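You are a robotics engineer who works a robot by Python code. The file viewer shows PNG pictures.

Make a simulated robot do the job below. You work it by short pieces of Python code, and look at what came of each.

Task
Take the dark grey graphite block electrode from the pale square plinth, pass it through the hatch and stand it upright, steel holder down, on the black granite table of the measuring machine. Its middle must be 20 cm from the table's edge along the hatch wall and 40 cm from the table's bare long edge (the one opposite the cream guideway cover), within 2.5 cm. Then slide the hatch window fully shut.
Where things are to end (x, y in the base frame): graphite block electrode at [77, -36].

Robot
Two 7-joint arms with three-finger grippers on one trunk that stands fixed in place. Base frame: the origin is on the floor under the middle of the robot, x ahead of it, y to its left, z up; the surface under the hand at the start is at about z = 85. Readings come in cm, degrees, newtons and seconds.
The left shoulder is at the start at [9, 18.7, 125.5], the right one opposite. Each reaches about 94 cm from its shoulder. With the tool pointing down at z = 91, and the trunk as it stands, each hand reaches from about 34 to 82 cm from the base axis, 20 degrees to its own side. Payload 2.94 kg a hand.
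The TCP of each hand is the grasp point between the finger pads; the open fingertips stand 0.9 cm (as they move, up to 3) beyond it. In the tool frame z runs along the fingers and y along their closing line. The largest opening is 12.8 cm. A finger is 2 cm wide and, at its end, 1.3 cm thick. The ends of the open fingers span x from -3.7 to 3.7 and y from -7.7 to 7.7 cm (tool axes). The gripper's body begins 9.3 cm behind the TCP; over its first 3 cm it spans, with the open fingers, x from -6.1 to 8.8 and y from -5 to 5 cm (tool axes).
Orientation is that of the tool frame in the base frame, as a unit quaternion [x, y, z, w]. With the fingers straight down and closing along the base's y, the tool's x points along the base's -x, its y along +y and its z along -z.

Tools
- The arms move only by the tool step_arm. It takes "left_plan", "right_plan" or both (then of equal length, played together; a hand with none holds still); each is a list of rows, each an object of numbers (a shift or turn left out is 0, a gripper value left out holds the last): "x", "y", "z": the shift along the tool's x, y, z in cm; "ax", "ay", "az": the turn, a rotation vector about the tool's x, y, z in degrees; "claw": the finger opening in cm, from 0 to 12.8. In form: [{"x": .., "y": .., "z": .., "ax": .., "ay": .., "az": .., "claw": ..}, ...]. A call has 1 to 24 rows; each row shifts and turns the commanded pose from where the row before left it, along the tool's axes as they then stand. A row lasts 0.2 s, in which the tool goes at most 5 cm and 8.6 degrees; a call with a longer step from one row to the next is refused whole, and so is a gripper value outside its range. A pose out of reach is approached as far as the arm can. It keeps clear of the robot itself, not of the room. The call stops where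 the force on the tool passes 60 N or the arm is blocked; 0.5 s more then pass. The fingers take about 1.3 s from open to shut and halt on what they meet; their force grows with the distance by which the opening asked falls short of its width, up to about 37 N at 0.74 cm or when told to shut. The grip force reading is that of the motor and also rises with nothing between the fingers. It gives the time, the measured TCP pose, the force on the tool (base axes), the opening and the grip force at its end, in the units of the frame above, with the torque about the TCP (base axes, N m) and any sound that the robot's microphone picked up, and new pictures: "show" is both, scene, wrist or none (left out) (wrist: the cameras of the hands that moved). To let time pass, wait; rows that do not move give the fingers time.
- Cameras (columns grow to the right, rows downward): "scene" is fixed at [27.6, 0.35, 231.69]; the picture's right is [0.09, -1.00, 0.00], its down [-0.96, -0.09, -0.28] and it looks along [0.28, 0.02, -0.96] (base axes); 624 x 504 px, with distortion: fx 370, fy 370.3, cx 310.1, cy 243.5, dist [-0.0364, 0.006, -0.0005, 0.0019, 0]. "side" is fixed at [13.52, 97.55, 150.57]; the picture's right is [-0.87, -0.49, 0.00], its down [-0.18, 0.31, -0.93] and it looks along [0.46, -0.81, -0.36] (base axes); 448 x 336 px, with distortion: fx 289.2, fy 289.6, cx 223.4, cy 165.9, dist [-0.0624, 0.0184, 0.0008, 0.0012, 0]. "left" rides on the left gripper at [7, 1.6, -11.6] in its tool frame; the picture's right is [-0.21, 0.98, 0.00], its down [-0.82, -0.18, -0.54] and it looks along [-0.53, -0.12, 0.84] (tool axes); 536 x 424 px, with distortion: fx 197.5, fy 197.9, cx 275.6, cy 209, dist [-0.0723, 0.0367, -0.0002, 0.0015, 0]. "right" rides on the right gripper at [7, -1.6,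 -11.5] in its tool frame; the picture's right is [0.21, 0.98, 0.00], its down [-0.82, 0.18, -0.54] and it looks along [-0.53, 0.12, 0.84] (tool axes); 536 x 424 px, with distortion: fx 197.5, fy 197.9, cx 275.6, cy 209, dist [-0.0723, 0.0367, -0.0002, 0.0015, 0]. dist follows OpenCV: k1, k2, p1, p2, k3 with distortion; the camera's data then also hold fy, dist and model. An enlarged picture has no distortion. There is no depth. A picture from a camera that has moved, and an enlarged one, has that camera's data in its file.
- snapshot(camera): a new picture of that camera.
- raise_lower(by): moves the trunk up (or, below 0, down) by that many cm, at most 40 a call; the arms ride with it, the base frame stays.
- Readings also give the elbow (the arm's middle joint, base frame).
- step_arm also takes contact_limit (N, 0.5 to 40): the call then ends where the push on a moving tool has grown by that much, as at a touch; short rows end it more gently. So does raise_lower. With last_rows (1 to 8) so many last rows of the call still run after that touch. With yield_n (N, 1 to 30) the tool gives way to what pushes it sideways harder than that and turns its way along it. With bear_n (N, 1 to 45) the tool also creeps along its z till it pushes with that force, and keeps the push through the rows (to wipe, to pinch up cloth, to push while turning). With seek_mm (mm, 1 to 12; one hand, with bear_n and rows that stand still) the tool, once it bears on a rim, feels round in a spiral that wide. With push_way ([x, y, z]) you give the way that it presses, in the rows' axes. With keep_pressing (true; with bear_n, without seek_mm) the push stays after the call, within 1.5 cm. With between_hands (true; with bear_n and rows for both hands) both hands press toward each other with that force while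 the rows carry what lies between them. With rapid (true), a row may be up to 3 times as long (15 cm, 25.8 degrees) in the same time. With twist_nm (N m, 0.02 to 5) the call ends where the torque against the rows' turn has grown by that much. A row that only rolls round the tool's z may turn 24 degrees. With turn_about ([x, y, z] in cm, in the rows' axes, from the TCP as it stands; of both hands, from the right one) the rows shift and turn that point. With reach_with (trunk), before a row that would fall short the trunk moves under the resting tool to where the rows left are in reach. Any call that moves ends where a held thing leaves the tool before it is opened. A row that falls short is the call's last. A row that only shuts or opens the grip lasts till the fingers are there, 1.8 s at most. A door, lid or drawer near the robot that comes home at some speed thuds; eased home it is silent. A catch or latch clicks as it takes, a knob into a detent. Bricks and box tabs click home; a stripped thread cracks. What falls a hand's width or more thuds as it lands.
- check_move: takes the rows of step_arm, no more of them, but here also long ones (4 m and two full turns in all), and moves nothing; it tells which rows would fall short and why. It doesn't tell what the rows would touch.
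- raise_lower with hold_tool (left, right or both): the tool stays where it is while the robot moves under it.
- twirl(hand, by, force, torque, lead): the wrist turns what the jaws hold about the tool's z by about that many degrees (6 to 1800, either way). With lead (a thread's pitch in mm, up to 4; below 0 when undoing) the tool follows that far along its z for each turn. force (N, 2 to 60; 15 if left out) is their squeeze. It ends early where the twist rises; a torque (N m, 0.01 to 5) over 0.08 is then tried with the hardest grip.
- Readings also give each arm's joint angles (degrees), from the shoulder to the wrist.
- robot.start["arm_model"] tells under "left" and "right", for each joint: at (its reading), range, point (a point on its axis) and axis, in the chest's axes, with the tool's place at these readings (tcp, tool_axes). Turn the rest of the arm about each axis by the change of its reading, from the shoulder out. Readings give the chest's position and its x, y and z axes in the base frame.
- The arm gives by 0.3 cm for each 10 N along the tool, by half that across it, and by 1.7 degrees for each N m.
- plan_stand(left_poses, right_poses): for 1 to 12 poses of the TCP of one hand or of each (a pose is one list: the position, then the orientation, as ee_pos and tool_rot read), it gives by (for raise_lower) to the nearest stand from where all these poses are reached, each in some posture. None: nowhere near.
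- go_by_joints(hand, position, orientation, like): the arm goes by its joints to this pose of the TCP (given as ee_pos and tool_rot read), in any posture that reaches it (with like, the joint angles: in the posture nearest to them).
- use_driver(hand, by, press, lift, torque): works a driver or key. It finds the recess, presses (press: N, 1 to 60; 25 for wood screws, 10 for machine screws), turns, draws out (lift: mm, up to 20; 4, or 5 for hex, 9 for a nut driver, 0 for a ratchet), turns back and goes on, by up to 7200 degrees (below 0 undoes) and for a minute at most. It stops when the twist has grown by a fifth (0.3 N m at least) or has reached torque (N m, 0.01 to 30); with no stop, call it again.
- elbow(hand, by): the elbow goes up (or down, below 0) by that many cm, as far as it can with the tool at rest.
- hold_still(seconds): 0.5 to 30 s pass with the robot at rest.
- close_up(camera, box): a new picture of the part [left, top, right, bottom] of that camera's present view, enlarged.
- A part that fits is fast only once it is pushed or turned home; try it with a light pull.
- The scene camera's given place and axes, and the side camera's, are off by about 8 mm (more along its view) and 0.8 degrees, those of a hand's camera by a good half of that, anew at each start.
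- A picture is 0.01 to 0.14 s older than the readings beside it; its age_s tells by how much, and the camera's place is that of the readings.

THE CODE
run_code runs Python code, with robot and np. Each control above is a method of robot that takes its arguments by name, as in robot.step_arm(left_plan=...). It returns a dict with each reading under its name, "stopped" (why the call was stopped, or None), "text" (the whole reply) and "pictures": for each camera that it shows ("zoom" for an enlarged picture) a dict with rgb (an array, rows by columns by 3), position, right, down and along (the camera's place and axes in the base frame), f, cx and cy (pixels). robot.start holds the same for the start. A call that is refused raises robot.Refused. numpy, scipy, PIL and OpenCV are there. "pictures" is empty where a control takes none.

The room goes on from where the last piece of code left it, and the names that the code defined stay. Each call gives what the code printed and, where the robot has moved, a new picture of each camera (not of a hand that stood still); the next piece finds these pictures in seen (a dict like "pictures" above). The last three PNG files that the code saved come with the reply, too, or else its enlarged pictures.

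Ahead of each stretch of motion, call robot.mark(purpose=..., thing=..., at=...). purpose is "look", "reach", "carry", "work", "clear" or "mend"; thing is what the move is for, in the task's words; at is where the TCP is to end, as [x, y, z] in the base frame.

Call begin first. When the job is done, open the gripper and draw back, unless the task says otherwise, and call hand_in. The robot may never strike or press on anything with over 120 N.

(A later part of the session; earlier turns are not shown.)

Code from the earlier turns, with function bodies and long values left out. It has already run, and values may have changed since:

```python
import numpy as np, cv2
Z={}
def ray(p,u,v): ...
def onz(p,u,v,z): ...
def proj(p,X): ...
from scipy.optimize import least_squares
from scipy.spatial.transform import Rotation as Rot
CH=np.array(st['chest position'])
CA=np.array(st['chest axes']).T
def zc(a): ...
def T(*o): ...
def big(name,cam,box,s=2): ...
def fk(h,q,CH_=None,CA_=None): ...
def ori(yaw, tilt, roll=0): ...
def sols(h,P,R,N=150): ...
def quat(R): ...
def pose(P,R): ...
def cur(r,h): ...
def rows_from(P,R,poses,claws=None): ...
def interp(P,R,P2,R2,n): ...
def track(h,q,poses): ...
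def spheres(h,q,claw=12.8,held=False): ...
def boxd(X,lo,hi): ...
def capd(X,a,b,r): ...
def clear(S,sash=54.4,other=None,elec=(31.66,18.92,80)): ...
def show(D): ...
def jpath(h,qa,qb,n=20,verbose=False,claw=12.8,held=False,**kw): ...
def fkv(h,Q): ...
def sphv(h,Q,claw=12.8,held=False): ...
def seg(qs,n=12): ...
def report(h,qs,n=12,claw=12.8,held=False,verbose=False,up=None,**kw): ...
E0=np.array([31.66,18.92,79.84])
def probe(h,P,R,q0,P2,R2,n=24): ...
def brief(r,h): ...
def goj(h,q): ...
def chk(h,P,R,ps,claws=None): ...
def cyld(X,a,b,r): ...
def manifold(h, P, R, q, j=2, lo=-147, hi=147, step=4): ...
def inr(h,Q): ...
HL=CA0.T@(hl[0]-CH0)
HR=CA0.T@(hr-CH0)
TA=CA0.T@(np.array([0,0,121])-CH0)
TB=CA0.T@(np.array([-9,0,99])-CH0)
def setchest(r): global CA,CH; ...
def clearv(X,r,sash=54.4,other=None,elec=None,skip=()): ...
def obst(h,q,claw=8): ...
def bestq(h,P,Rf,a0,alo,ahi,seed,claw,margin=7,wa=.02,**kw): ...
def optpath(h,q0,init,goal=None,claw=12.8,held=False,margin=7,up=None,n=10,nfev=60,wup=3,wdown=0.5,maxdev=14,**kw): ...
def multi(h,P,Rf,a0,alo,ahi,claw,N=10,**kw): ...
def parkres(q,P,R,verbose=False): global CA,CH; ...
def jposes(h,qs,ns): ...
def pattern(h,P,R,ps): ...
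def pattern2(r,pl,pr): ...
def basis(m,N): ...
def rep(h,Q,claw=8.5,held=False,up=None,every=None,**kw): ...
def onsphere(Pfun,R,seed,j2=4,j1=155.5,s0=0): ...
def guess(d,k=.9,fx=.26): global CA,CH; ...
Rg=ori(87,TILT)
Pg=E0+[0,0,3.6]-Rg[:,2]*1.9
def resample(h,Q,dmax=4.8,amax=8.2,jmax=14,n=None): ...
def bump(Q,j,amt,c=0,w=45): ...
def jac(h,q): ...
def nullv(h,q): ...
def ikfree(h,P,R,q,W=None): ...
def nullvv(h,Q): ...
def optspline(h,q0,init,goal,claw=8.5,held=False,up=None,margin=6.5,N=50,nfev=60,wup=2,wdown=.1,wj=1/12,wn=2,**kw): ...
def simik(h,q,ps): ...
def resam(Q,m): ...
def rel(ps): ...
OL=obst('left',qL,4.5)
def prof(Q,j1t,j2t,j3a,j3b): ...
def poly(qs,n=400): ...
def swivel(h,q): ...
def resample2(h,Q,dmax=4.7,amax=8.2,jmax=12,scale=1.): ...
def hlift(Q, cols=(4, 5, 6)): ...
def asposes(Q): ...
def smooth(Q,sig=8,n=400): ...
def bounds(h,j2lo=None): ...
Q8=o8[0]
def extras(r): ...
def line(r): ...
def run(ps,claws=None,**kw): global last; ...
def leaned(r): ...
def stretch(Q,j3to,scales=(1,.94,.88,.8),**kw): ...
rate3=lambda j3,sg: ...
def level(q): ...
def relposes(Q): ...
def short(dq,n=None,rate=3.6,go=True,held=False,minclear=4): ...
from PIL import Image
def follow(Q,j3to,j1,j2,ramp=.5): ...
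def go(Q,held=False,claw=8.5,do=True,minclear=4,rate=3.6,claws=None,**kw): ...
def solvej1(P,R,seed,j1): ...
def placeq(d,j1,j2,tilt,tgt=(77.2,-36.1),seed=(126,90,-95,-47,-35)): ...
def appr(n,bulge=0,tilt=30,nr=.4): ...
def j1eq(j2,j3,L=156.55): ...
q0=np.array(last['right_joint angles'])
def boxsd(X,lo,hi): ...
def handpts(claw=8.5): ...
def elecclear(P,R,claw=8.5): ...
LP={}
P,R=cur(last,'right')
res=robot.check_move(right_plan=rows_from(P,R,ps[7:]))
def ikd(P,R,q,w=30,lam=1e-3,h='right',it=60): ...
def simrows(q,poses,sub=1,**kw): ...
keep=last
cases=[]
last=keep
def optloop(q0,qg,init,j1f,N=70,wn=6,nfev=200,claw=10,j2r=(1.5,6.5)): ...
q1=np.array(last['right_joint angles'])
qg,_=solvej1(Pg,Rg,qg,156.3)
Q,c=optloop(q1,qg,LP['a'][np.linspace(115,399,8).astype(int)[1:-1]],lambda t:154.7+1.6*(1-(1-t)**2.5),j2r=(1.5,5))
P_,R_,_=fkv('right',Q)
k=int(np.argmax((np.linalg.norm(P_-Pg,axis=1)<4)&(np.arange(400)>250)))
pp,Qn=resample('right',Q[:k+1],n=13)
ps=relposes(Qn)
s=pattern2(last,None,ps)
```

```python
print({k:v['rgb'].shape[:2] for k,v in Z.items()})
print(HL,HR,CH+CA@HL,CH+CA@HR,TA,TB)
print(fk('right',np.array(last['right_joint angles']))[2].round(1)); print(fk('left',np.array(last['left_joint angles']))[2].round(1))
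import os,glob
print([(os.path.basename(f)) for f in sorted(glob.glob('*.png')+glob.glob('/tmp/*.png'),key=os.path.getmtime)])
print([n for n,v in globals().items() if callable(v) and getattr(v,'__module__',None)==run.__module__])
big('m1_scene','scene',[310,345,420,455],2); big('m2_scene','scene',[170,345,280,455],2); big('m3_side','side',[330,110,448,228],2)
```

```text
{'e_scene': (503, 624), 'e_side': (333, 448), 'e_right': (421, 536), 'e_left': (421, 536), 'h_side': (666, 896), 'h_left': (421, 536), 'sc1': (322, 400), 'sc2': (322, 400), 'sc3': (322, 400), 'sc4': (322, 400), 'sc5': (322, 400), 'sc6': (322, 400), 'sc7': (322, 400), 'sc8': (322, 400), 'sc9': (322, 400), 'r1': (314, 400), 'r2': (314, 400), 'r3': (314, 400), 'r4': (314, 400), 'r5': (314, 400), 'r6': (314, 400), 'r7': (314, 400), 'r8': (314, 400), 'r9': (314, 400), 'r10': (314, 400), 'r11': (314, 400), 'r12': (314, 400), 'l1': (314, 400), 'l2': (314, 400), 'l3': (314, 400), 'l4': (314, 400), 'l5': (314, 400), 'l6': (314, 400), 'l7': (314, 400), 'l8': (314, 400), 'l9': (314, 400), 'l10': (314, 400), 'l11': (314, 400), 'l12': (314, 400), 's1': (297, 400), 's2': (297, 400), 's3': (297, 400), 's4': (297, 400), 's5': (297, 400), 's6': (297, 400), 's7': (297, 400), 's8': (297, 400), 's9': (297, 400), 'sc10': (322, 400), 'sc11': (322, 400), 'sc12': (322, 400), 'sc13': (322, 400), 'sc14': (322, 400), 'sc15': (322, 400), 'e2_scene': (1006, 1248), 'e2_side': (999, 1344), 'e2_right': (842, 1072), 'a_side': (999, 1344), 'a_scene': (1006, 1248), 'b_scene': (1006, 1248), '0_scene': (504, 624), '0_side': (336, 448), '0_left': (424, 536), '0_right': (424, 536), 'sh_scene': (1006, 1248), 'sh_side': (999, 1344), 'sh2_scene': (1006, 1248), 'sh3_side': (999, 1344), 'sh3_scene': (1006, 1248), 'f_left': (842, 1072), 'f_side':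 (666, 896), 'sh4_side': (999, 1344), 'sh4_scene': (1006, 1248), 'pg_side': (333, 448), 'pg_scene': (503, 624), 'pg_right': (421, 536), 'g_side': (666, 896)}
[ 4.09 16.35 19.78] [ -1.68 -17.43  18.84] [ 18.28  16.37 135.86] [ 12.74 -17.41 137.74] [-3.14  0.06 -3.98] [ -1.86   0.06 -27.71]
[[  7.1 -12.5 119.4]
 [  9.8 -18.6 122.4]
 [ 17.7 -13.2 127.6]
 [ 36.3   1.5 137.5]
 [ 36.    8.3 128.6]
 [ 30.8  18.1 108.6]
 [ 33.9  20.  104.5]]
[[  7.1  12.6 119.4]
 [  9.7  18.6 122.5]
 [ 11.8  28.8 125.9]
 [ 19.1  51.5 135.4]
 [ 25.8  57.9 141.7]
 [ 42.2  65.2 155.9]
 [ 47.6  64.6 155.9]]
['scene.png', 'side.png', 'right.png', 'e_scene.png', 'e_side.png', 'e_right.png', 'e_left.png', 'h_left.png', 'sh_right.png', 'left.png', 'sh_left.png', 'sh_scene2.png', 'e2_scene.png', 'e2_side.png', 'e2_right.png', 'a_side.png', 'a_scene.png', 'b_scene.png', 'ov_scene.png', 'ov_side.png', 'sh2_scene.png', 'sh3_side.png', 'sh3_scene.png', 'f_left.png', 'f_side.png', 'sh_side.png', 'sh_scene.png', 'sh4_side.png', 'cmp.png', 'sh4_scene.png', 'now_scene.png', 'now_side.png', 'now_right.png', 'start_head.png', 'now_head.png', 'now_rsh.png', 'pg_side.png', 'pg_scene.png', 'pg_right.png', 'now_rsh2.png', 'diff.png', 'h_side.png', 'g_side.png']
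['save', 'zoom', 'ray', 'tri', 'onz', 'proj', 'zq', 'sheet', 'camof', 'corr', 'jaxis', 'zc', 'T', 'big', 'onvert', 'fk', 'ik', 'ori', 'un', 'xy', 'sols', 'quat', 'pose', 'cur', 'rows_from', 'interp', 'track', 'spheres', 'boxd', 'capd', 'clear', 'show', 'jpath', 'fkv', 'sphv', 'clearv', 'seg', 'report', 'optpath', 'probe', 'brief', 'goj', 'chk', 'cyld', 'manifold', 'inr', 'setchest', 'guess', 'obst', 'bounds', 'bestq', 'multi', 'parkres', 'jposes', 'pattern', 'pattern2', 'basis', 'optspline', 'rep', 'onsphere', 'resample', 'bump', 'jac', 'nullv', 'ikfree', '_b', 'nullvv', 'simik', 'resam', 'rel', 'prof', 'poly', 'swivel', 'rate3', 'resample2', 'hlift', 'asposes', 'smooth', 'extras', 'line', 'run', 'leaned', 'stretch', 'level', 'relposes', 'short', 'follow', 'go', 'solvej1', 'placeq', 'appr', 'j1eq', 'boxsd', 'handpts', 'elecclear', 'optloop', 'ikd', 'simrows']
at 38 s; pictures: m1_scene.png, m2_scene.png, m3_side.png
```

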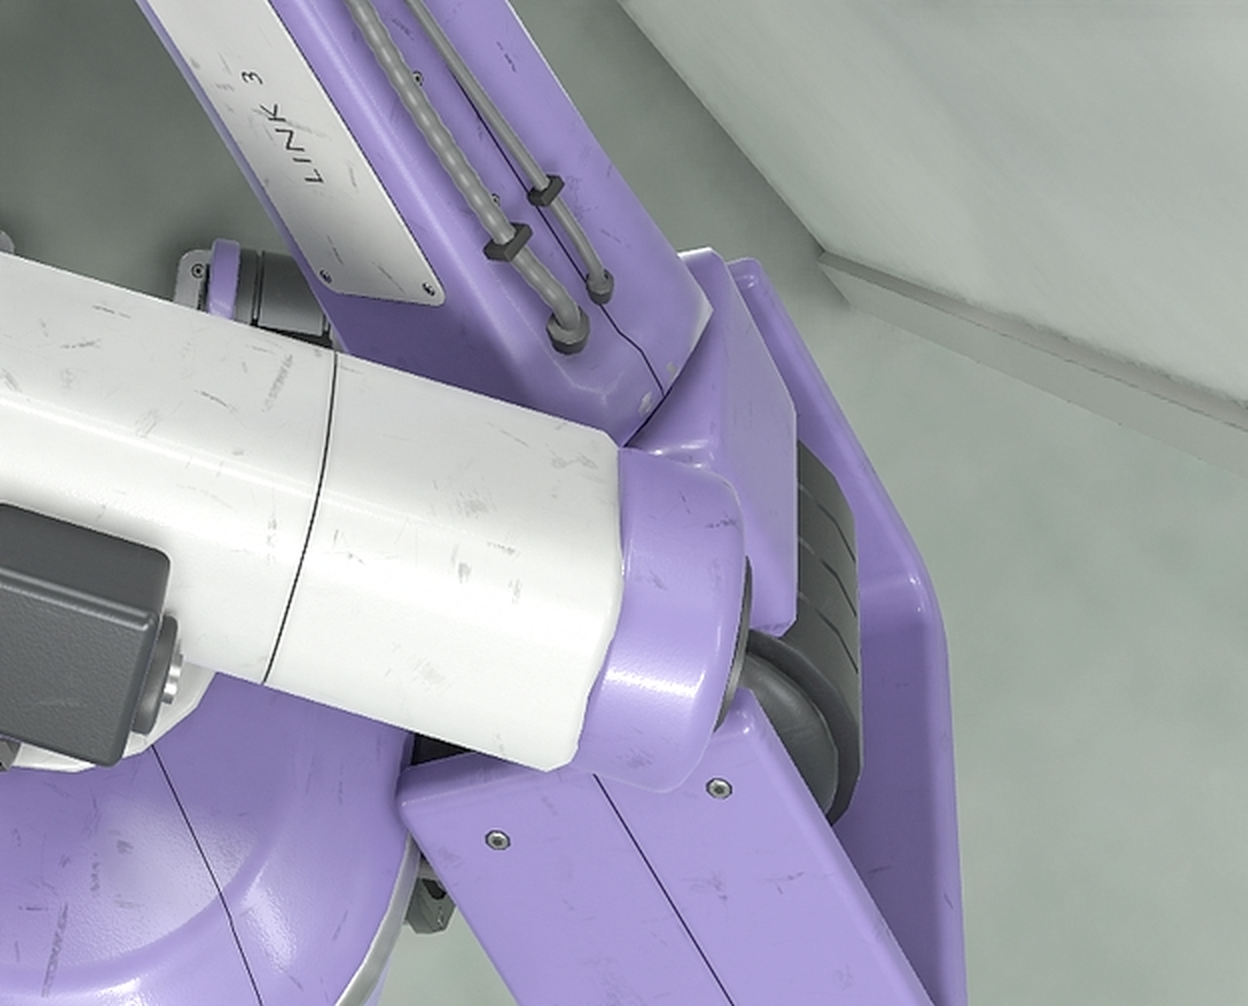

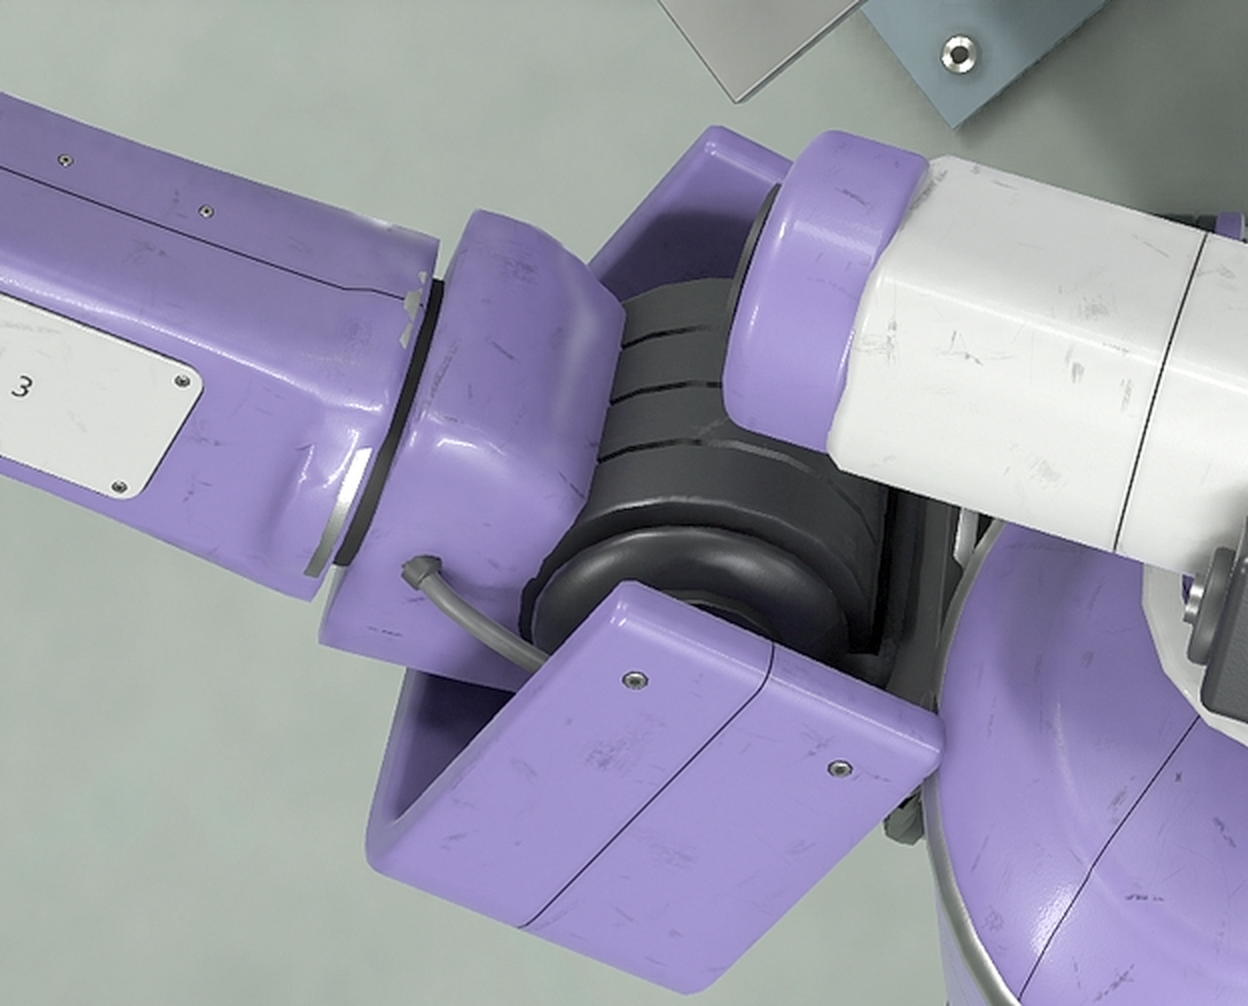

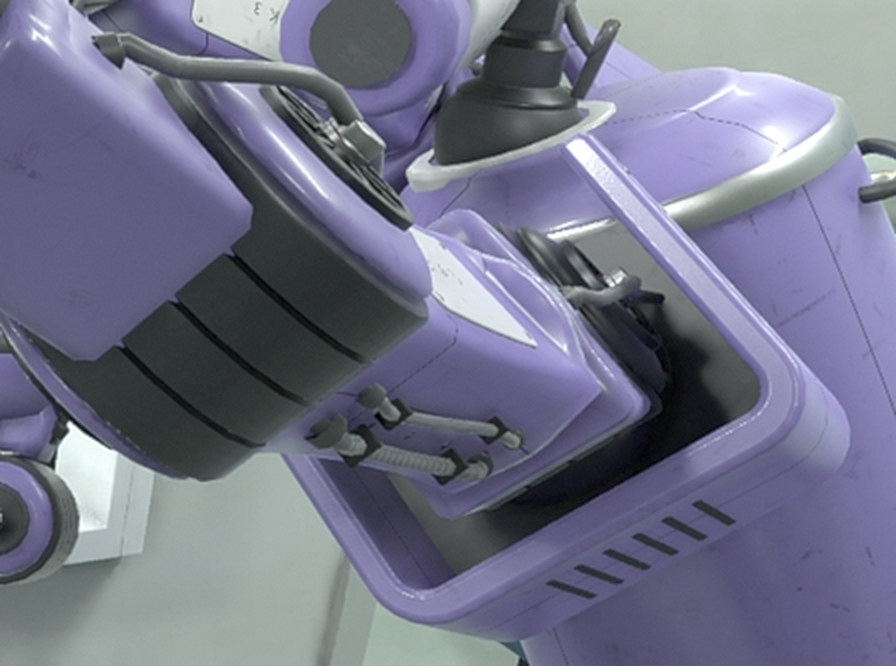

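```python
ql=np.array(last['left_joint angles']); qr=np.array(last['right_joint angles'])
def frames(h,q):
    p,Rt,pts,axs=fk(h,q); a3=pts[2]-pts[1]; a3/=np.linalg.norm(a3); o=pts[1]-pts[0]
    a1=axs[0]*np.sign(axs[0]@o); a2=axs[1]*np.sign(axs[1][2]); f=np.cross(a1,a2); f*=np.sign(f[0])
    b=np.cross(a3,a2)*(1 if h=='left' else -1); c=np.cross(a3,axs[3])
    return {1:(pts[0],np.c_[a1,a2,f]),2:(pts[2],np.c_[a3,a2,b]),3:(pts[2],np.c_[a3,axs[3],c])}
F=frames('left',ql)
def inF(Fi,X): return (Fi[1].T@(np.array(X)-Fi[0])).round(2)
def onpl(nm,u,v,Fi,ax,s):
    o,d=ray(zc(nm),u,v); n=Fi[1][:,ax]; return inF(Fi,o+d*((Fi[0]-o)@n+s)/(d@n))
for nm,a,b,i in [('tip',(630,590),(578,140),1),('bend',(375,865),(800,400),1),('l2 ridge',(420,440),(470,212),2),('l2 rear',(322,640),(655,405),2),('l3 rear',(310,598),(600,385),3)]:
    t=T(('m2_scene',*a),('m3_side',*b)); print(nm,t,inF(F[i],t[0]))
print('j2 pt in 1',inF(F[1],fk('left',ql)[2][1]),'elbow in 3',inF(F[3],fk('left',ql)[2][3]))
for uv in [(470,212),(655,405),(440,515)]: print(2,uv,onpl('m3_side',*uv,F[2],0,0))
for uv in [(600,385),(455,490),(485,257)]: print(3,uv,onpl('m3_side',*uv,F[3],0,.5))
print('head L',T(('m2_scene',752,258),('m3_side',360,38)))
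big('n_scene','scene',[230,350,390,450],2)
Image.open('cmp.png').save('/tmp/cmp2.png')
```

```text
tip (array([  8.87,  18.79, 133.12]), [0.24, 0.24]) [9.76 8.29 8.15]
bend (array([ -0.1 ,  26.35, 125.89]), [0.05, 0.05]) [13.85  8.22 -5.  ]
l2 ridge (array([ 12.1 ,  25.64, 131.2 ]), [0.06, 0.06]) [-1.28  4.01  4.54]
l2 rear (array([  5.1 ,  29.08, 125.55]), [0.39, 0.39]) [-1.15  4.2  -5.08]
l3 rear (array([  6.67,  29.42, 126.15]), [0.03, 0.03]) [-0.35 -3.25  3.97]
j2 pt in 1 [ 6.97 -0.    2.16] elbow in 3 [25.48  0.01 -3.15]
2 (470, 212) [0.   4.07 4.36]
2 (655, 405) [-0.    4.6  -5.35]
2 (440, 515) [-0.   -3.96 -4.87]
3 (600, 385) [ 0.5  -3.35  4.04]
3 (455, 490) [0.5  3.15 4.14]
3 (485, 257) [ 0.5  -3.65 -2.23]
head L (array([ 18.05,  16.18, 136.11]), [0.14, 0.14])
at 38 s; pictures: n_scene.png, cmp2.png
```

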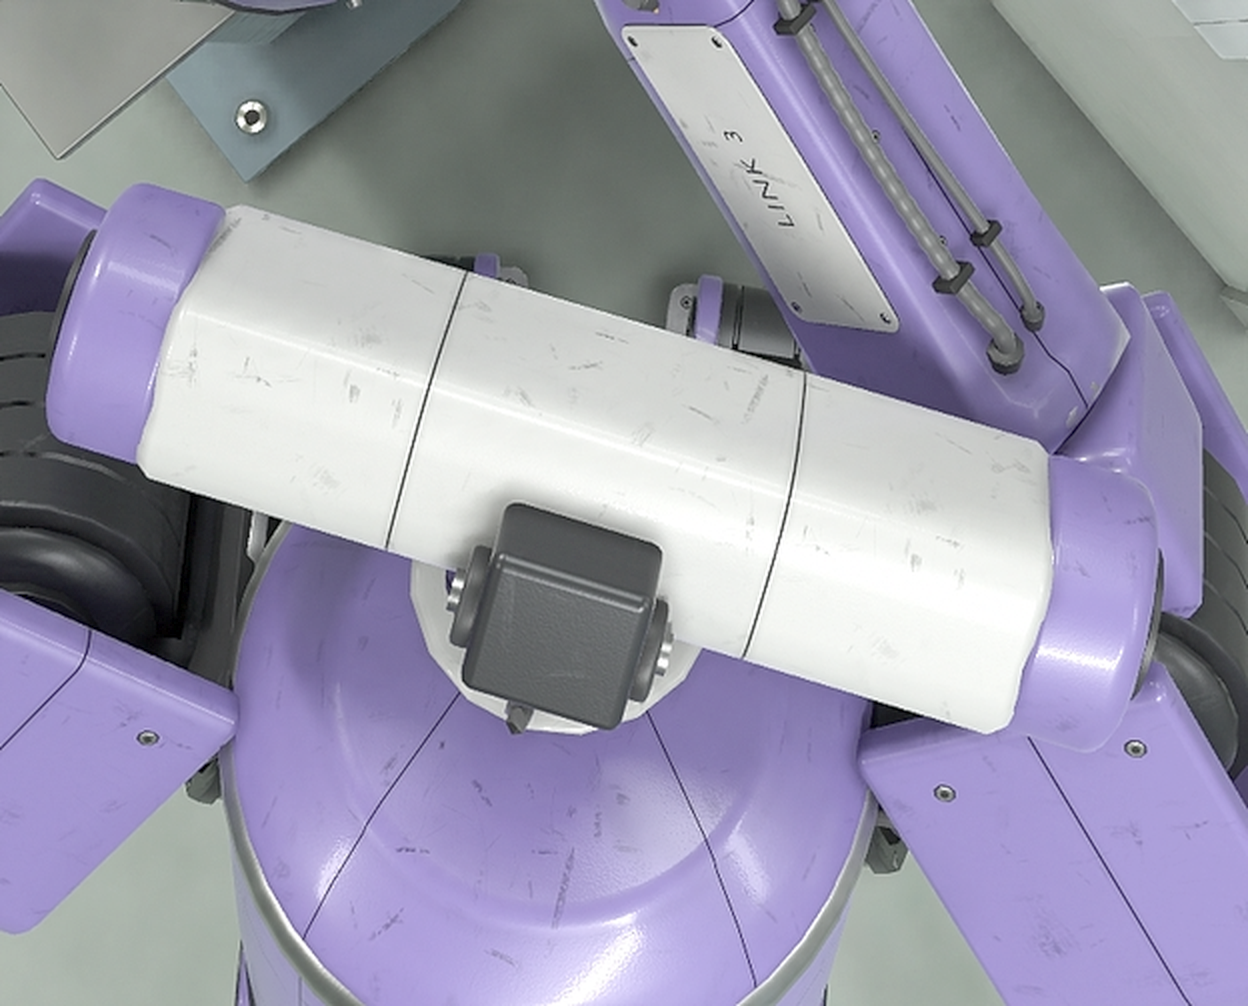

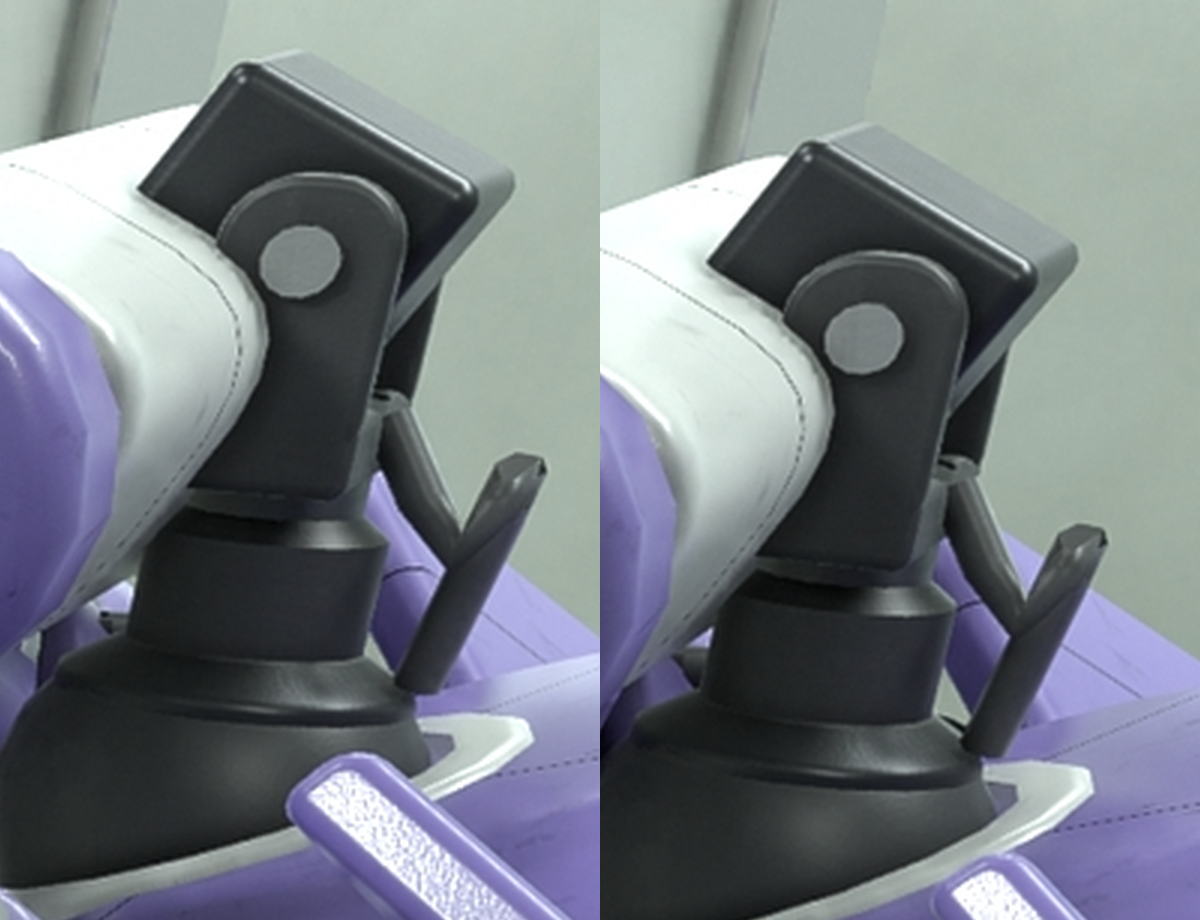

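```python
HLw=np.array([18.05,16.18,136.1]); HRw=onz(zc('n_scene'),1146,618,136.1); print(HRw, onz(zc('n_scene'),76,290,136.1))
def boxpts(lo,hi,step=.5):
    g=[np.linspace(a,b,max(2,int((b-a)/step)+1)) for a,b in zip(lo,hi)]; X=np.stack(np.meshgrid(*g,indexing='ij'),-1).reshape(-1,3)
    return X[(np.isclose(X,lo)|np.isclose(X,hi)).any(1)]
def rounded(lo,hi,r,step=.5): return boxpts(np.array(lo)+r,np.array(hi)-r,step),r
c17,s17=np.cos(np.radians(17.2)),np.sin(np.radians(17.2))
print('inner tip',onpl('m2_scene',938,748,F[1],1,8.3),'outer tip',onpl('m2_scene',620,603,F[1],1,8.3))
Fr=frames('right',qr); print('R outer tip',onpl('m1_scene',750,710,Fr[1],1,8.3),'R inner',onpl('m1_scene',402,800,Fr[1],1,8.3))
B1=boxpts([2.2,7.3,-8],[11.3,7.9,4.6],.3); B1=np.c_[B1[:,0]*c17-B1[:,2]*s17,B1[:,1],B1[:,0]*s17+B1[:,2]*c17]
SH={1:(B1,.4),2:rounded([-7,-4.3,-5],[-.7,4.3,5],.6),3:rounded([-.3,-3.4,-4.1],[16,3.4,4.1],.6)}
def hsd(X,a,b,r=3.9,box=False,tilt=62):
    L=np.linalg.norm(b-a); u=(b-a)/L; v=X-(a+b)/2; ax=np.abs(v@u)-L/2
    if box:
        f=np.cross([0,0,1],u); e1=f*np.cos(np.radians(tilt))-np.array([0,0,1])*np.sin(np.radians(tilt)); e2=np.cross(u,e1)
        d=np.c_[ax,np.abs(v@e1)-r,np.abs(v@e2)-r]
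    else: d=np.c_[ax,np.linalg.norm(v-np.outer(v@u,u),axis=1)-r]
    return np.linalg.norm(np.maximum(d,0),axis=1)+np.minimum(d.max(1),0)
def gaps(j,h='right',**kw):
    Fq=frames(h,np.r_[j[:3],90,0,0,0]); return np.array([hsd(Fq[i][0]+SH[i][0]@Fq[i][1].T,HLw,HRw,**kw).min()-SH[i][1] for i in(1,2,3)]).round(2)
S=[('B0',154.5,.4,119),('B1',155.3,.1,110),('C1 lean',157.8,-.3,34),('D1',156.5,3.9,5.7),('E',156,6.5,-33),('E*',155.9,7,-40),('G',155.5,3.6,-60),('G*',155.5,3.7,-67),('H',155.5,3.2,-62),('I*',155.25,3.2,-65.5),('J.1',155.7,3,-65.5),('J1',156.1,2.2,-92),('K1',155,4.2,-120.2),('L',154.7,2.7,-122.3),('L*',154.6,3,-125.4),('M*',155,3,-123.6),('grasp',154.6,6.6,-136),('grasp2',153,8,-135)]
for s_ in S: print(s_,gaps(s_[1:]),gaps(s_[1:],box=True,r=3.7))
for j1 in (165,160,155,150): print('left',j1,gaps([j1,103,-94],'left'),gaps([j1,103,-94],'left',box=True,r=3.7),gaps([j1,61,-86],'left'))
for j1 in (160,156,152,148,144,140,135,130,120,110,100): print('right',j1,gaps([j1,3,-122]))
```

```text
[ 12.11 -17.61 136.1 ] [ 18.33  16.07 136.1 ]
inner tip [-0.04  8.3   4.7 ] outer tip [9.93 8.3  7.96]
R outer tip [9.9  8.3  8.14] R inner [-0.16  8.3   4.78]
('B0', 154.5, 0.4, 119) [0.72 1.35 1.07] [0.33 1.44 0.74]
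('B1', 155.3, 0.1, 110) [0.79 1.17 1.18] [0.43 1.28 0.79]
('C1 lean', 157.8, -0.3, 34) [ 1.05  0.63 -0.17] [ 0.78  0.78 -0.67]
('D1', 156.5, 3.9, 5.7) [0.91 0.9  0.9 ] [0.59 1.   0.43]
('E', 156, 6.5, -33) [0.86 1.01 0.29] [ 0.53  1.07 -0.14]
('E*', 155.9, 7, -40) [0.85 1.03 0.31] [ 0.51  1.09 -0.11]
('G', 155.5, 3.6, -60) [0.81 1.12 0.75] [0.46 1.2  0.34]
('G*', 155.5, 3.7, -67) [0.81 1.12 0.99] [0.46 1.2  0.59]
('H', 155.5, 3.2, -62) [0.81 1.12 0.81] [0.46 1.21 0.42]
('I*', 155.25, 3.2, -65.5) [0.79 1.18 1.  ] [0.43 1.26 0.62]
('J.1', 155.7, 3, -65.5) [0.83 1.08 0.88] [0.49 1.17 0.46]
('J1', 156.1, 2.2, -92) [0.87 0.99 1.81] [0.54 1.09 1.34]
('K1', 155, 4.2, -120.2) [0.77 1.23 0.8 ] [0.4  1.3  0.43]
('L', 154.7, 2.7, -122.3) [0.74 1.3  0.83] [0.36 1.38 0.49]
('L*', 154.6, 3, -125.4) [0.73 1.31 0.78] [0.34 1.39 0.44]
('M*', 155, 3, -123.6) [0.77 1.23 0.73] [0.4  1.31 0.37]
('grasp', 154.6, 6.6, -136) [0.73 1.3  0.63] [0.34 1.36 0.3 ]
('grasp2', 153, 8, -135) [0.6  1.63 1.01] [0.12 1.67 0.77]
left 165 [ 6.68  6.88 11.13] [ 6.81  6.49 11.18] [6.68 1.87 3.29]
left 160 [ 5.86  6.6  11.07] [ 6.03  6.39 11.07] [5.86 1.78 3.42]
left 155 [ 5.11  6.41 11.07] [ 5.3   6.2  11.01] [5.11 1.87 3.64]
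left 150 [ 4.44  6.31 11.12] [ 4.63  5.94 10.99] [4.44 2.15 3.93]
right 160 [ 1.31  0.15 -0.49]
right 156 [0.86 1.01 0.52]
right 152 [0.52 1.85 1.47]
right 148 [0.3  2.62 2.42]
right 144 [0.24 3.34 3.4 ]
right 140 [0.39 4.03 4.37]
right 135 [0.83 4.79 5.6 ]
right 130 [1.46 5.46 6.82]
right 120 [2.5  6.82 9.21]
right 110 [ 3.1   8.22 11.51]
right 100 [ 3.24  9.6  13.68]
at 38 s; pictures: none, as the robot has not moved
```

```python
P,R=cur(last,'right')
for n in (1,2,3,4,8):
    pp=interp(P,R,*ps[0],n)+interp(*ps[0],*ps[1],n)+interp(*ps[1],*ps[2],n); print(n,pattern2(last,None,pp))
print(nullvv('right',qr[None])[0].round(2), nullvv('right',np.array([[156.1,2.2,-91.9,65.9,-4.5,-77.9,104.1]]))[0].round(2))
for a in (2,4,6,8,12,20,-4,-8,-12,-16,-20,-30):
    res=robot.check_move(right_plan=[{'az':a}]); print(a,simrows(qr,[(fkv('right',qr)[0][0],fkv('right',qr)[1][0]@Rot.from_euler('z',a,degrees=True).as_matrix())],4)[0,:3].round(1),res['text'][:330])
```

```text
1 r:...
2 r:......
3 r:.........
4 r:............
8 r:........................
[ 0.48 -0.31 -0.33 -0.02 -0.05  0.45  0.59] [ 0.41 -0.01 -0.57 -0.    0.54 -0.04  0.46]
2 [ 154.1    3.1 -121.9] every row is in reach
4 [ 153.6    3.4 -121.5] every row is in reach
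6 [ 153.     3.8 -121.1] every row is in reach
8 [ 152.4    4.2 -120.7] every row is in reach
12 [ 151.3    4.8 -119.9] every row is in reach
20 [ 148.9    6.2 -118.3] every row is in reach
-4 [ 155.8    1.9 -123.1] every row is in reach
-8 [ 157.     1.2 -123.8] every row is in reach
-12 [ 158.1    0.4 -124.6] every row is in reach
-16 [ 159.3   -0.4 -125.4] every row is in reach
-20 [ 160.4   -1.2 -126.1] every row is in reach
-30 [ 163.2   -3.3 -127.9] every row is in reach
at 38 s; pictures: scene, side
```

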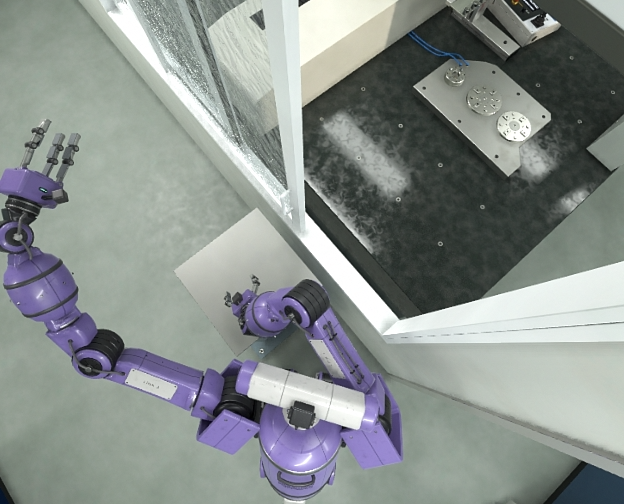

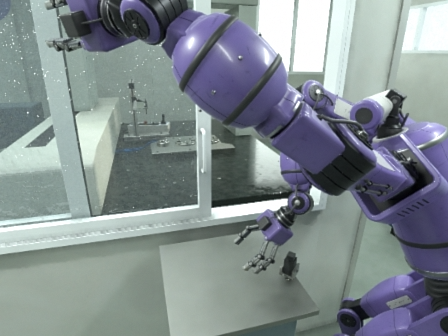

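```python
pv=T(('n_scene',556,592),('h_side',450,438)); print(pv); setchest(last)
PVc=CA.T@(pv[0]-CH); print('pivot in chest',PVc.round(2))
HL3,HR3,PV3=np.array([18.2,16.1,136.1]),np.array([12.11,-17.61,136.1]),pv[0].copy()
def setd(d):
    global HLw,HRw
    guess(d); p=CH+CA@PVc; HLw,HRw=HL3-PV3+p,HR3-PV3+p
setd(3); print(HLw,CH); setd(0); print('d0 head',HLw,HRw,proj(zc('0_scene'),HLw),proj(zc('0_scene'),HRw))
for d in (-10,-5,0,3,8,12,16,20,25,30,40):
    setd(d); print(d,'a:',[float(gaps([j1,4,120])[0]) for j1 in range(130,171,5)],'| l2,l3 at 155:',gaps([155,4,120])[1:],'160:',gaps([160,4,120])[1:],'| left a',[float(gaps([j1,103,-94],'left')[0]) for j1 in (160,140,130,120,110,100)])
setd(3); setchest(last)
```

```text
(array([ 10.13,   0.33, 128.49]), [0.3, 0.3])
pivot in chest [0.36 0.31 9.45]
[ 18.15  16.07 135.91] [  5.32  -0.01 120.13]
d0 head [ 16.98  16.07 139.24] [ 10.89 -17.64 139.24] [235.73 380.13] [379.32 423.44]
-10 a: [0.64, 0.24, 0.14, 0.32, 0.73, 1.31, 1.94, 2.65, 3.43] | l2,l3 at 155: [-0.11 -0.72] 160: [-1.09 -2.15] | left a [6.73, 3.71, 2.75, 2.51, 3.02, 4.13]
-5 a: [0.95, 0.43, 0.2, 0.27, 0.58, 1.09, 1.72, 2.38, 3.12] | l2,l3 at 155: [ 0.41 -0.09] 160: [-0.62 -1.52] | left a [6.45, 3.58, 2.8, 2.78, 3.47, 4.63]
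0 a: [1.28, 0.67, 0.32, 0.24, 0.46, 0.88, 1.47, 2.11, 2.82] | l2,l3 at 155: [0.92 0.51] 160: [-0.14 -0.89] | left a [6.17, 3.47, 2.89, 3.07, 3.94, 5.09]
3 a: [1.46, 0.83, 0.39, 0.24, 0.4, 0.78, 1.32, 1.96, 2.64] | l2,l3 at 155: [1.22 0.86] 160: [ 0.15 -0.52] | left a [6.01, 3.43, 2.97, 3.27, 4.23, 5.33]
8 a: [1.73, 1.1, 0.55, 0.28, 0.31, 0.59, 1.08, 1.69, 2.34] | l2,l3 at 155: [1.7  1.42] 160: [0.63 0.08] | left a [5.73, 3.37, 3.12, 3.61, 4.71, 5.7]
12 a: [1.91, 1.32, 0.71, 0.33, 0.26, 0.46, 0.88, 1.47, 2.1] | l2,l3 at 155: [2.05 1.84] 160: [1.02 0.53] | left a [5.52, 3.35, 3.26, 3.9, 5.06, 5.95]
16 a: [2.07, 1.52, 0.89, 0.41, 0.23, 0.35, 0.7, 1.24, 1.87] | l2,l3 at 155: [2.38 2.24] 160: [1.38 0.97] | left a [5.32, 3.36, 3.43, 4.2, 5.39, 6.16]
20 a: [2.2, 1.69, 1.08, 0.51, 0.23, 0.25, 0.54, 1.01, 1.63] | l2,l3 at 155: [2.68 2.62] 160: [1.73 1.39] | left a [5.12, 3.38, 3.61, 4.51, 5.67, 6.33]
25 a: [2.32, 1.86, 1.3, 0.67, 0.26, 0.15, 0.33, 0.74, 1.32] | l2,l3 at 155: [3.04 3.04] 160: [2.12 1.87] | left a [4.83, 3.44, 3.86, 4.91, 5.97, 6.49]
30 a: [2.4, 1.98, 1.47, 0.86, 0.32, 0.08, 0.15, 0.48, 0.99] | l2,l3 at 155: [3.36 3.44] 160: [2.48 2.32] | left a [4.56, 3.53, 4.13, 5.29, 6.21, 6.58]
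40 a: [2.41, 2.1, 1.69, 1.17, 0.56, 0.05, -0.14, -0.0, 0.36] | l2,l3 at 155: [3.86 4.21] 160: [3.07 3.07] | left a [4.06, 3.8, 4.72, 5.87, 6.51, 6.58]
at 38 s; pictures: none, as the robot has not moved
```

```python
from scipy.optimize import brentq
setd(3)
def axd(j1,j2,s0=0,mode='cyl',off=0):
    Fq=frames('right',np.r_[j1,j2,-90,90,0,0,0]); X=Fq[3][0]+np.outer(np.arange(s0,20,.25),Fq[3][1][:,0])
    if mode=='cyl': return hsd(X,HLw,HRw).min()
    u=(HRw-HLw)/np.linalg.norm(HRw-HLw); return capd(X,HLw,HRw-u*off,3.9).min()
J2=[-15,-10,-5,0,5,10,15,20,30,40,50,60]
print('j2',J2)
for kw in (dict(),dict(s0=3),dict(mode='cap'),dict(mode='cap',off=3.9),dict(mode='cap',off=3.9,s0=3)):
    g0=axd(156.1,2,**kw); print(kw,round(g0,2),[round(brentq(lambda a:axd(a,j2,**kw)-g0,130,200),1) if axd(200,j2,**kw)<g0 else None for j2 in J2])
for j3 in (-136,-90,0,90,120):
    print('phys j3',j3,[tuple(map(float,gaps([155.5,j2,j3])[1:])) for j2 in J2])
print()
def graspq(yaw,tilt,roll,j2,seed,E=E0):
    R=ori(yaw,tilt,roll); P=E+[0,0,3.6]-R[:,2]*1.9
    def f(x):
        guess(x[5]); p,Rt,_=fkv('right',np.r_[155.2+.38*(x[5]-3),j2,x[:5]]); return np.r_[p[0]-P,Rot.from_matrix(R@Rt[0].T).as_rotvec()*30]
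    s=least_squares(f,seed); guess(s.x[5]); q=np.r_[155.2+.38*(s.x[5]-3),j2,s.x[:5]]
    X,r_,_,_=sphv('right',q,8.5); D=clearv(X,r_,other=obst('left',ql),skip=('head','lintel','plinth'))
    print(yaw,tilt,roll,'d=%.1f'%s.x[5],q.round(0),round(s.cost,3),{k:round(float(v.min()),1) for k,v in D.items() if v.min()<9}); setchest(last); return s.x
for j2 in (2,8):
    sd=[-136,128,-14,-27,145,3]
    for tilt in (30,24,18,12,6,0,-10,-20,-25,-30): sd=graspq(87,tilt,0,j2,sd)
setd(3); setchest(last)
```

```text
j2 [-15, -10, -5, 0, 5, 10, 15, 20, 30, 40, 50, 60]
{} 5.32 [156.2, 156.2, 156.2, 156.1, 156.1, 156.0, 156.0, 156.0, 155.9, 156.6, 161.1, None]
{'s0': 3} 5.34 [156.2, 156.1, 156.1, 156.1, 156.2, 156.5, 156.9, 157.4, 158.2, 159.1, 164.8, None]
{'mode': 'cap'} 5.32 [156.2, 156.2, 156.2, 156.1, 156.1, 156.0, 156.0, 156.0, 155.9, 156.3, 158.6, 164.1]
{'mode': 'cap', 'off': 3.9} 5.32 [156.2, 156.2, 156.2, 156.1, 156.1, 156.0, 156.0, 156.4, 158.5, 163.3, 173.7, None]
{'mode': 'cap', 'off': 3.9, 's0': 3} 5.34 [156.2, 156.1, 156.1, 156.1, 156.2, 156.5, 156.9, 157.4, 159.7, 165.0, 177.4, None]
phys j3 -136 [(1.28, 0.49), (1.19, 0.46), (1.15, 0.44), (1.12, 0.42), (1.11, 0.4), (1.11, 0.39), (1.12, 0.38), (1.12, 0.38), (1.16, 0.42), (1.14, 1.27), (1.11, 2.67), (1.12, 4.09)]
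phys j3 -90 [(1.28, 2.09), (1.19, 2.07), (1.15, 2.05), (1.12, 2.05), (1.11, 2.05), (1.11, 2.04), (1.12, 2.04), (1.12, 2.04), (1.16, 2.05), (1.14, 2.08), (1.11, 2.14), (1.12, 2.67)]
phys j3 0 [(1.28, 1.4), (1.19, 1.38), (1.15, 1.36), (1.12, 1.35), (1.11, 1.34), (1.11, 1.34), (1.12, 1.34), (1.12, 1.34), (1.16, 1.35), (1.14, 1.38), (1.11, 1.48), (1.12, 2.54)]
phys j3 90 [(1.28, 2.09), (1.19, 2.07), (1.15, 2.05), (1.12, 2.05), (1.11, 2.05), (1.11, 2.04), (1.12, 2.04), (1.12, 2.04), (1.16, 2.05), (1.14, 2.08), (1.11, 2.14), (1.12, 2.67)]
phys j3 120 [(1.28, 0.81), (1.19, 0.78), (1.15, 0.76), (1.12, 0.74), (1.11, 0.72), (1.11, 0.7), (1.12, 0.69), (1.12, 0.68), (1.16, 0.68), (1.14, 0.72), (1.11, 1.43), (1.12, 3.09)]

87 30 0 d=1.7 [ 155.    2. -139.  126.  -20.  -29.  153.] 0.0 {}
87 24 0 d=1.1 [ 154.    2. -136.  123.   -8.  -20.  142.] 0.0 {}
87 18 0 d=0.9 [ 154.    2. -133.  120.   20.  -13.  116.] 0.0 {}
87 12 0 d=1.0 [ 154.    2. -130.  116.   70.  -12.   68.] 0.0 {'other': 8.3}
87 6 0 d=1.5 [ 155.    2. -126.  113.  102.  -19.   38.] 0.0 {'other': 7.5}
87 0 0 d=2.5 [ 155.    2. -123.  109.  115.  -29.   26.] 0.0 {'other': 6.8}
87 -10 0 d=5.2 [ 156.    2. -117.  103.  124.  -47.   19.] 0.0 {'other': 5.8}
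87 -20 0 d=9.4 [ 158.    2. -110.   97.  128.  -66.   17.] 0.0 {'other': 5.0}
87 -25 0 d=12.2 [ 159.    2. -106.   93.  128.  -77.   18.] 0.0 {'other': 4.7}
87 -30 0 d=15.7 [ 160.    2. -101.   90.  129.  -88.   20.] 0.0 {'other': 4.6}
87 30 0 d=3.6 [ 155.    8. -135.  128.  -10.  -26.  140.] 0.0 {}
87 24 0 d=3.2 [ 155.    8. -132.  126.   10.  -19.  123.] 0.0 {}
87 18 0 d=3.1 [ 155.    8. -128.  122.   44.  -16.   91.] 0.0 {'other': 8.7}
87 12 0 d=3.5 [ 155.    8. -125.  119.   79.  -19.   57.] 0.0 {'other': 7.9}
87 6 0 d=4.3 [ 156.    8. -121.  116.  100.  -26.   38.] 0.0 {'other': 7.0}
87 0 0 d=5.6 [ 156.    8. -117.  112.  111.  -36.   29.] 0.0 {'other': 6.2}
87 -10 0 d=9.1 [ 158.    8. -110.  106.  120.  -55.   23.] 0.0 {'other': 5.1}
87 -20 0 d=14.8 [ 160.    8. -101.   99.  124.  -77.   23.] 0.0 {'other': 4.2}
87 -25 0 d=19.3 [161.   8. -93.  96. 125. -91.  25.] 0.0 {'other': 1.6}
87 -30 0 d=26.7 [ 164.    8.  -81.   92.  126. -109.   31.] 0.137 {'other': -0.9}
at 38 s; pictures: none, as the robot has not moved
```

```python
def probe_q(dq,n=24,cols=(4,5,6)):
    q=np.array(last['right_joint angles']); Q=hlift(np.linspace(q,q+np.array(dq,float),120),cols)
    Qn=resample('right',Q,n=n)[1]; return Q[-1].round(0),pattern2(last,None,relposes(Qn))
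for dq in ([0.3,35,10,0,0,0,0],[0,35,0,0,0,0,0],[0,-20,0,0,0,0,0],[0,0,-22,0,0,0,0],[0,10,-22,0,0,0,0],[-3,0,-22,0,0,0,0],[-8,0,0,0,0,0,0],[8,0,0,0,0,0,0],[-30,0,-20,0,0,0,0],[0,0,0,25,0,0,0]):
    print(dq,*probe_q(dq))
for j2 in (14,20,26,32):
    sd=[-136,128,-14,-27,145,3]
    for tilt in (35,30,24,18,12): sd=graspq(87,tilt,0,j2,sd)
for tilt in (0,12,18,30):
    for d in (9,12,16,20):
        out=[]
        for j2 in (15,20,25,30,35):
            x,e,el=placeq(d,155.2+.38*(d-3),j2,tilt); out.append('j2=%d: j3=%.0f y=%.0f e=%.1f'%(j2,x[0],x[5],np.linalg.norm(e)))
        print(tilt,d,el.round(0),' | '.join(out))
```

```text
[0.3, 35, 10, 0, 0, 0, 0] [ 155.   38. -112.  112.   43.  -38.  129.] r:........................
[0, 35, 0, 0, 0, 0, 0] [ 155.   38. -122.  112.   44.  -40.  126.] r:........................
[0, -20, 0, 0, 0, 0, 0] [ 155.  -17. -122.  112.   46.  -53.  108.] r:....xx.xxxxxxxxxxxxxxxxx  meet the robot's body short by 0.6 cm and 1.0 degrees
[0, 0, -22, 0, 0, 0, 0] [ 155.    3. -144.  112.   46.  -54.  107.] r:........................
[0, 10, -22, 0, 0, 0, 0] [ 155.   13. -144.  112.   46.  -51.  111.] r:........................
[-3, 0, -22, 0, 0, 0, 0] [ 152.    3. -144.  112.   46.  -53.  108.] r:.......................x  meet the robot's body short by 0.7 cm and 1.0 degrees
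[-8, 0, 0, 0, 0, 0, 0] [ 147.    3. -122.  112.   45.  -44.  119.] r:.....................x.x  meet the robot's body short by 0.3 cm and 1.0 degrees
[8, 0, 0, 0, 0, 0, 0] [ 163.    3. -122.  112.   46.  -51.  111.] r:........................
[-30, 0, -20, 0, 0, 0, 0] [ 125.    3. -142.  112.   45.  -43.  121.] r:....xxxxxxxxxxxxxxxxxxxx  meet the robot's body short by 1.6 cm and 2.0 degrees
[0, 0, 0, 25, 0, 0, 0] [ 155.    3. -122.  137.   46.  -47.  116.] r:........................
87 35 0 d=6.2 [ 156.   14. -134.  133.  -10.  -30.  136.] 0.0 {}
87 30 0 d=5.7 [ 156.   14. -131.  131.    3.  -25.  125.] 0.0 {}
87 24 0 d=5.5 [ 156.   14. -127.  128.   29.  -20.  102.] 0.0 {}
87 18 0 d=5.7 [ 156.   14. -123.  125.   60.  -20.   73.] 0.0 {'other': 8.0}
87 12 0 d=6.3 [ 156.   14. -119.  122.   85.  -26.   50.] 0.0 {'other': 6.6}
87 35 0 d=8.3 [ 157.   20. -129.  136.    2.  -29.  122.] 0.0 {}
87 30 0 d=8.0 [ 157.   20. -126.  133.   19.  -25.  108.] 0.0 {'other': 9.0}
87 24 0 d=8.1 [ 157.   20. -122.  131.   46.  -23.   84.] 0.0 {'other': 7.5}
87 18 0 d=8.6 [ 157.   20. -118.  128.   72.  -27.   61.] 0.0 {'other': 5.9}
87 12 0 d=9.7 [ 158.   20. -113.  124.   90.  -34.   46.] 0.0 {'other': 4.4}
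87 35 0 d=10.7 [ 158.   26. -124.  138.   16.  -28.  107.] 0.0 {'jamb': 7.1, 'other': 8.6}
87 30 0 d=10.7 [ 158.   26. -120.  136.   36.  -27.   91.] 0.0 {'jamb': 7.2, 'other': 7.2}
87 24 0 d=11.1 [ 158.   26. -116.  133.   60.  -29.   70.] 0.0 {'jamb': 7.2, 'other': 5.6}
87 18 0 d=12.2 [ 159.   26. -110.  130.   81.  -35.   53.] 0.0 {'jamb': 7.1, 'other': 3.9}
87 12 0 d=14.0 [ 159.   26. -104.  126.   95.  -44.   43.] 0.0 {'jamb': 7.0, 'other': 2.3}
87 35 0 d=13.6 [ 159.   32. -117.  140.   33.  -30.   91.] 0.0 {'jamb': 5.0, 'other': 6.4}
87 30 0 d=13.9 [ 159.   32. -113.  138.   52.  -31.   75.] 0.0 {'jamb': 5.0, 'other': 5.6}
87 24 0 d=14.9 [ 160.   32. -107.  135.   73.  -36.   59.] 0.0 {'jamb': 5.0, 'other': 3.8}
87 18 0 d=17.0 [ 161.   32. -100.  132.   90.  -45.   47.] 0.0 {'jamb': 4.9, 'other': 2.2}
87 12 0 d=21.4 [162.  32. -88. 127. 103. -61.  41.] 0.0 {'jamb': 4.8, 'other': -0.5}
0 9 [ 43. -21. 134.] j2=15: j3=145 y=451 e=13.9 | j2=20: j3=149 y=454 e=12.3 | j2=25: j3=154 y=457 e=10.9 | j2=30: j3=159 y=-259 e=9.7 | j2=35: j3=165 y=-615 e=8.8
0 12 [ 44. -21. 130.] j2=15: j3=140 y=450 e=11.6 | j2=20: j3=144 y=-267 e=9.8 | j2=25: j3=149 y=-264 e=8.2 | j2=30: j3=155 y=460 e=6.9 | j2=35: j3=162 y=464 e=5.9
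0 16 [ 46. -21. 125.] j2=15: j3=133 y=-271 e=8.9 | j2=20: j3=137 y=-268 e=6.9 | j2=25: j3=142 y=455 e=5.1 | j2=30: j3=149 y=459 e=3.7 | j2=35: j3=156 y=-617 e=2.5
0 20 [ 47. -21. 119.] j2=15: j3=124 y=88 e=6.9 | j2=20: j3=128 y=91 e=4.7 | j2=25: j3=133 y=-266 e=2.7 | j2=30: j3=140 y=-262 e=1.1 | j2=35: j3=149 y=-438 e=0.1
12 9 [ 43. -21. 134.] j2=15: j3=147 y=-38 e=9.4 | j2=20: j3=151 y=-35 e=7.8 | j2=25: j3=156 y=-31 e=6.5 | j2=30: j3=161 y=-28 e=5.4 | j2=35: j3=166 y=-24 e=4.5
12 12 [ 44. -21. 130.] j2=15: j3=142 y=-38 e=6.8 | j2=20: j3=147 y=-36 e=5.1 | j2=25: j3=151 y=-32 e=3.6 | j2=30: j3=157 y=-29 e=2.3 | j2=35: j3=163 y=-25 e=1.4
12 16 [ 46. -21. 125.] j2=15: j3=135 y=-40 e=3.9 | j2=20: j3=139 y=-37 e=1.9 | j2=25: j3=144 y=-33 e=0.2 | j2=30: j3=146 y=8 e=0.0 | j2=35: j3=150 y=29 e=0.0
12 20 [ 47. -22. 119.] j2=15: j3=126 y=-41 e=1.7 | j2=20: j3=128 y=-14 e=0.0 | j2=25: j3=130 y=20 e=0.0 | j2=30: j3=134 y=42 e=0.0 | j2=35: j3=140 y=60 e=0.0
18 9 [ 43. -21. 134.] j2=15: j3=149 y=-38 e=7.4 | j2=20: j3=153 y=-35 e=5.9 | j2=25: j3=157 y=-32 e=4.6 | j2=30: j3=162 y=-28 e=3.6 | j2=35: j3=167 y=-24 e=2.8
18 12 [ 44. -21. 130.] j2=15: j3=144 y=-38 e=4.7 | j2=20: j3=148 y=-36 e=3.0 | j2=25: j3=153 y=-32 e=1.6 | j2=30: j3=158 y=-29 e=0.4 | j2=35: j3=160 y=-4 e=0.0
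18 16 [ 46. -22. 125.] j2=15: j3=136 y=-40 e=1.6 | j2=20: j3=139 y=-22 e=0.0 | j2=25: j3=139 y=5 e=0.0 | j2=30: j3=142 y=22 e=0.0 | j2=35: j3=147 y=36 e=0.0
18 20 [ 47. -22. 119.] j2=15: j3=124 y=-17 e=0.0 | j2=20: j3=125 y=9 e=0.0 | j2=25: j3=128 y=28 e=0.0 | j2=30: j3=132 y=43 e=0.0 | j2=35: j3=137 y=57 e=0.0
30 9 [ 43. -21. 134.] j2=15: j3=153 y=-38 e=4.4 | j2=20: j3=157 y=-35 e=3.1 | j2=25: j3=161 y=-32 e=2.0 | j2=30: j3=165 y=-28 e=1.1 | j2=35: j3=169 y=-24 e=0.4
30 12 [ 44. -21. 130.] j2=15: j3=149 y=-39 e=1.4 | j2=20: j3=151 y=-28 e=0.0 | j2=25: j3=150 y=-7 e=0.0 | j2=30: j3=151 y=5 e=0.0 | j2=35: j3=154 y=15 e=0.0
30 16 [ 46. -22. 125.] j2=15: j3=134 y=-10 e=0.0 | j2=20: j3=135 y=5 e=0.0 | j2=25: j3=137 y=17 e=0.0 | j2=30: j3=139 y=27 e=0.0 | j2=35: j3=143 y=36 e=0.0
30 20 [ 47. -22. 120.] j2=15: j3=122 y=5 e=0.0 | j2=20: j3=124 y=18 e=0.0 | j2=25: j3=126 y=30 e=0.0 | j2=30: j3=129 y=41 e=0.0 | j2=35: j3=133 y=51 e=0.0
at 38 s; pictures: scene, side
```

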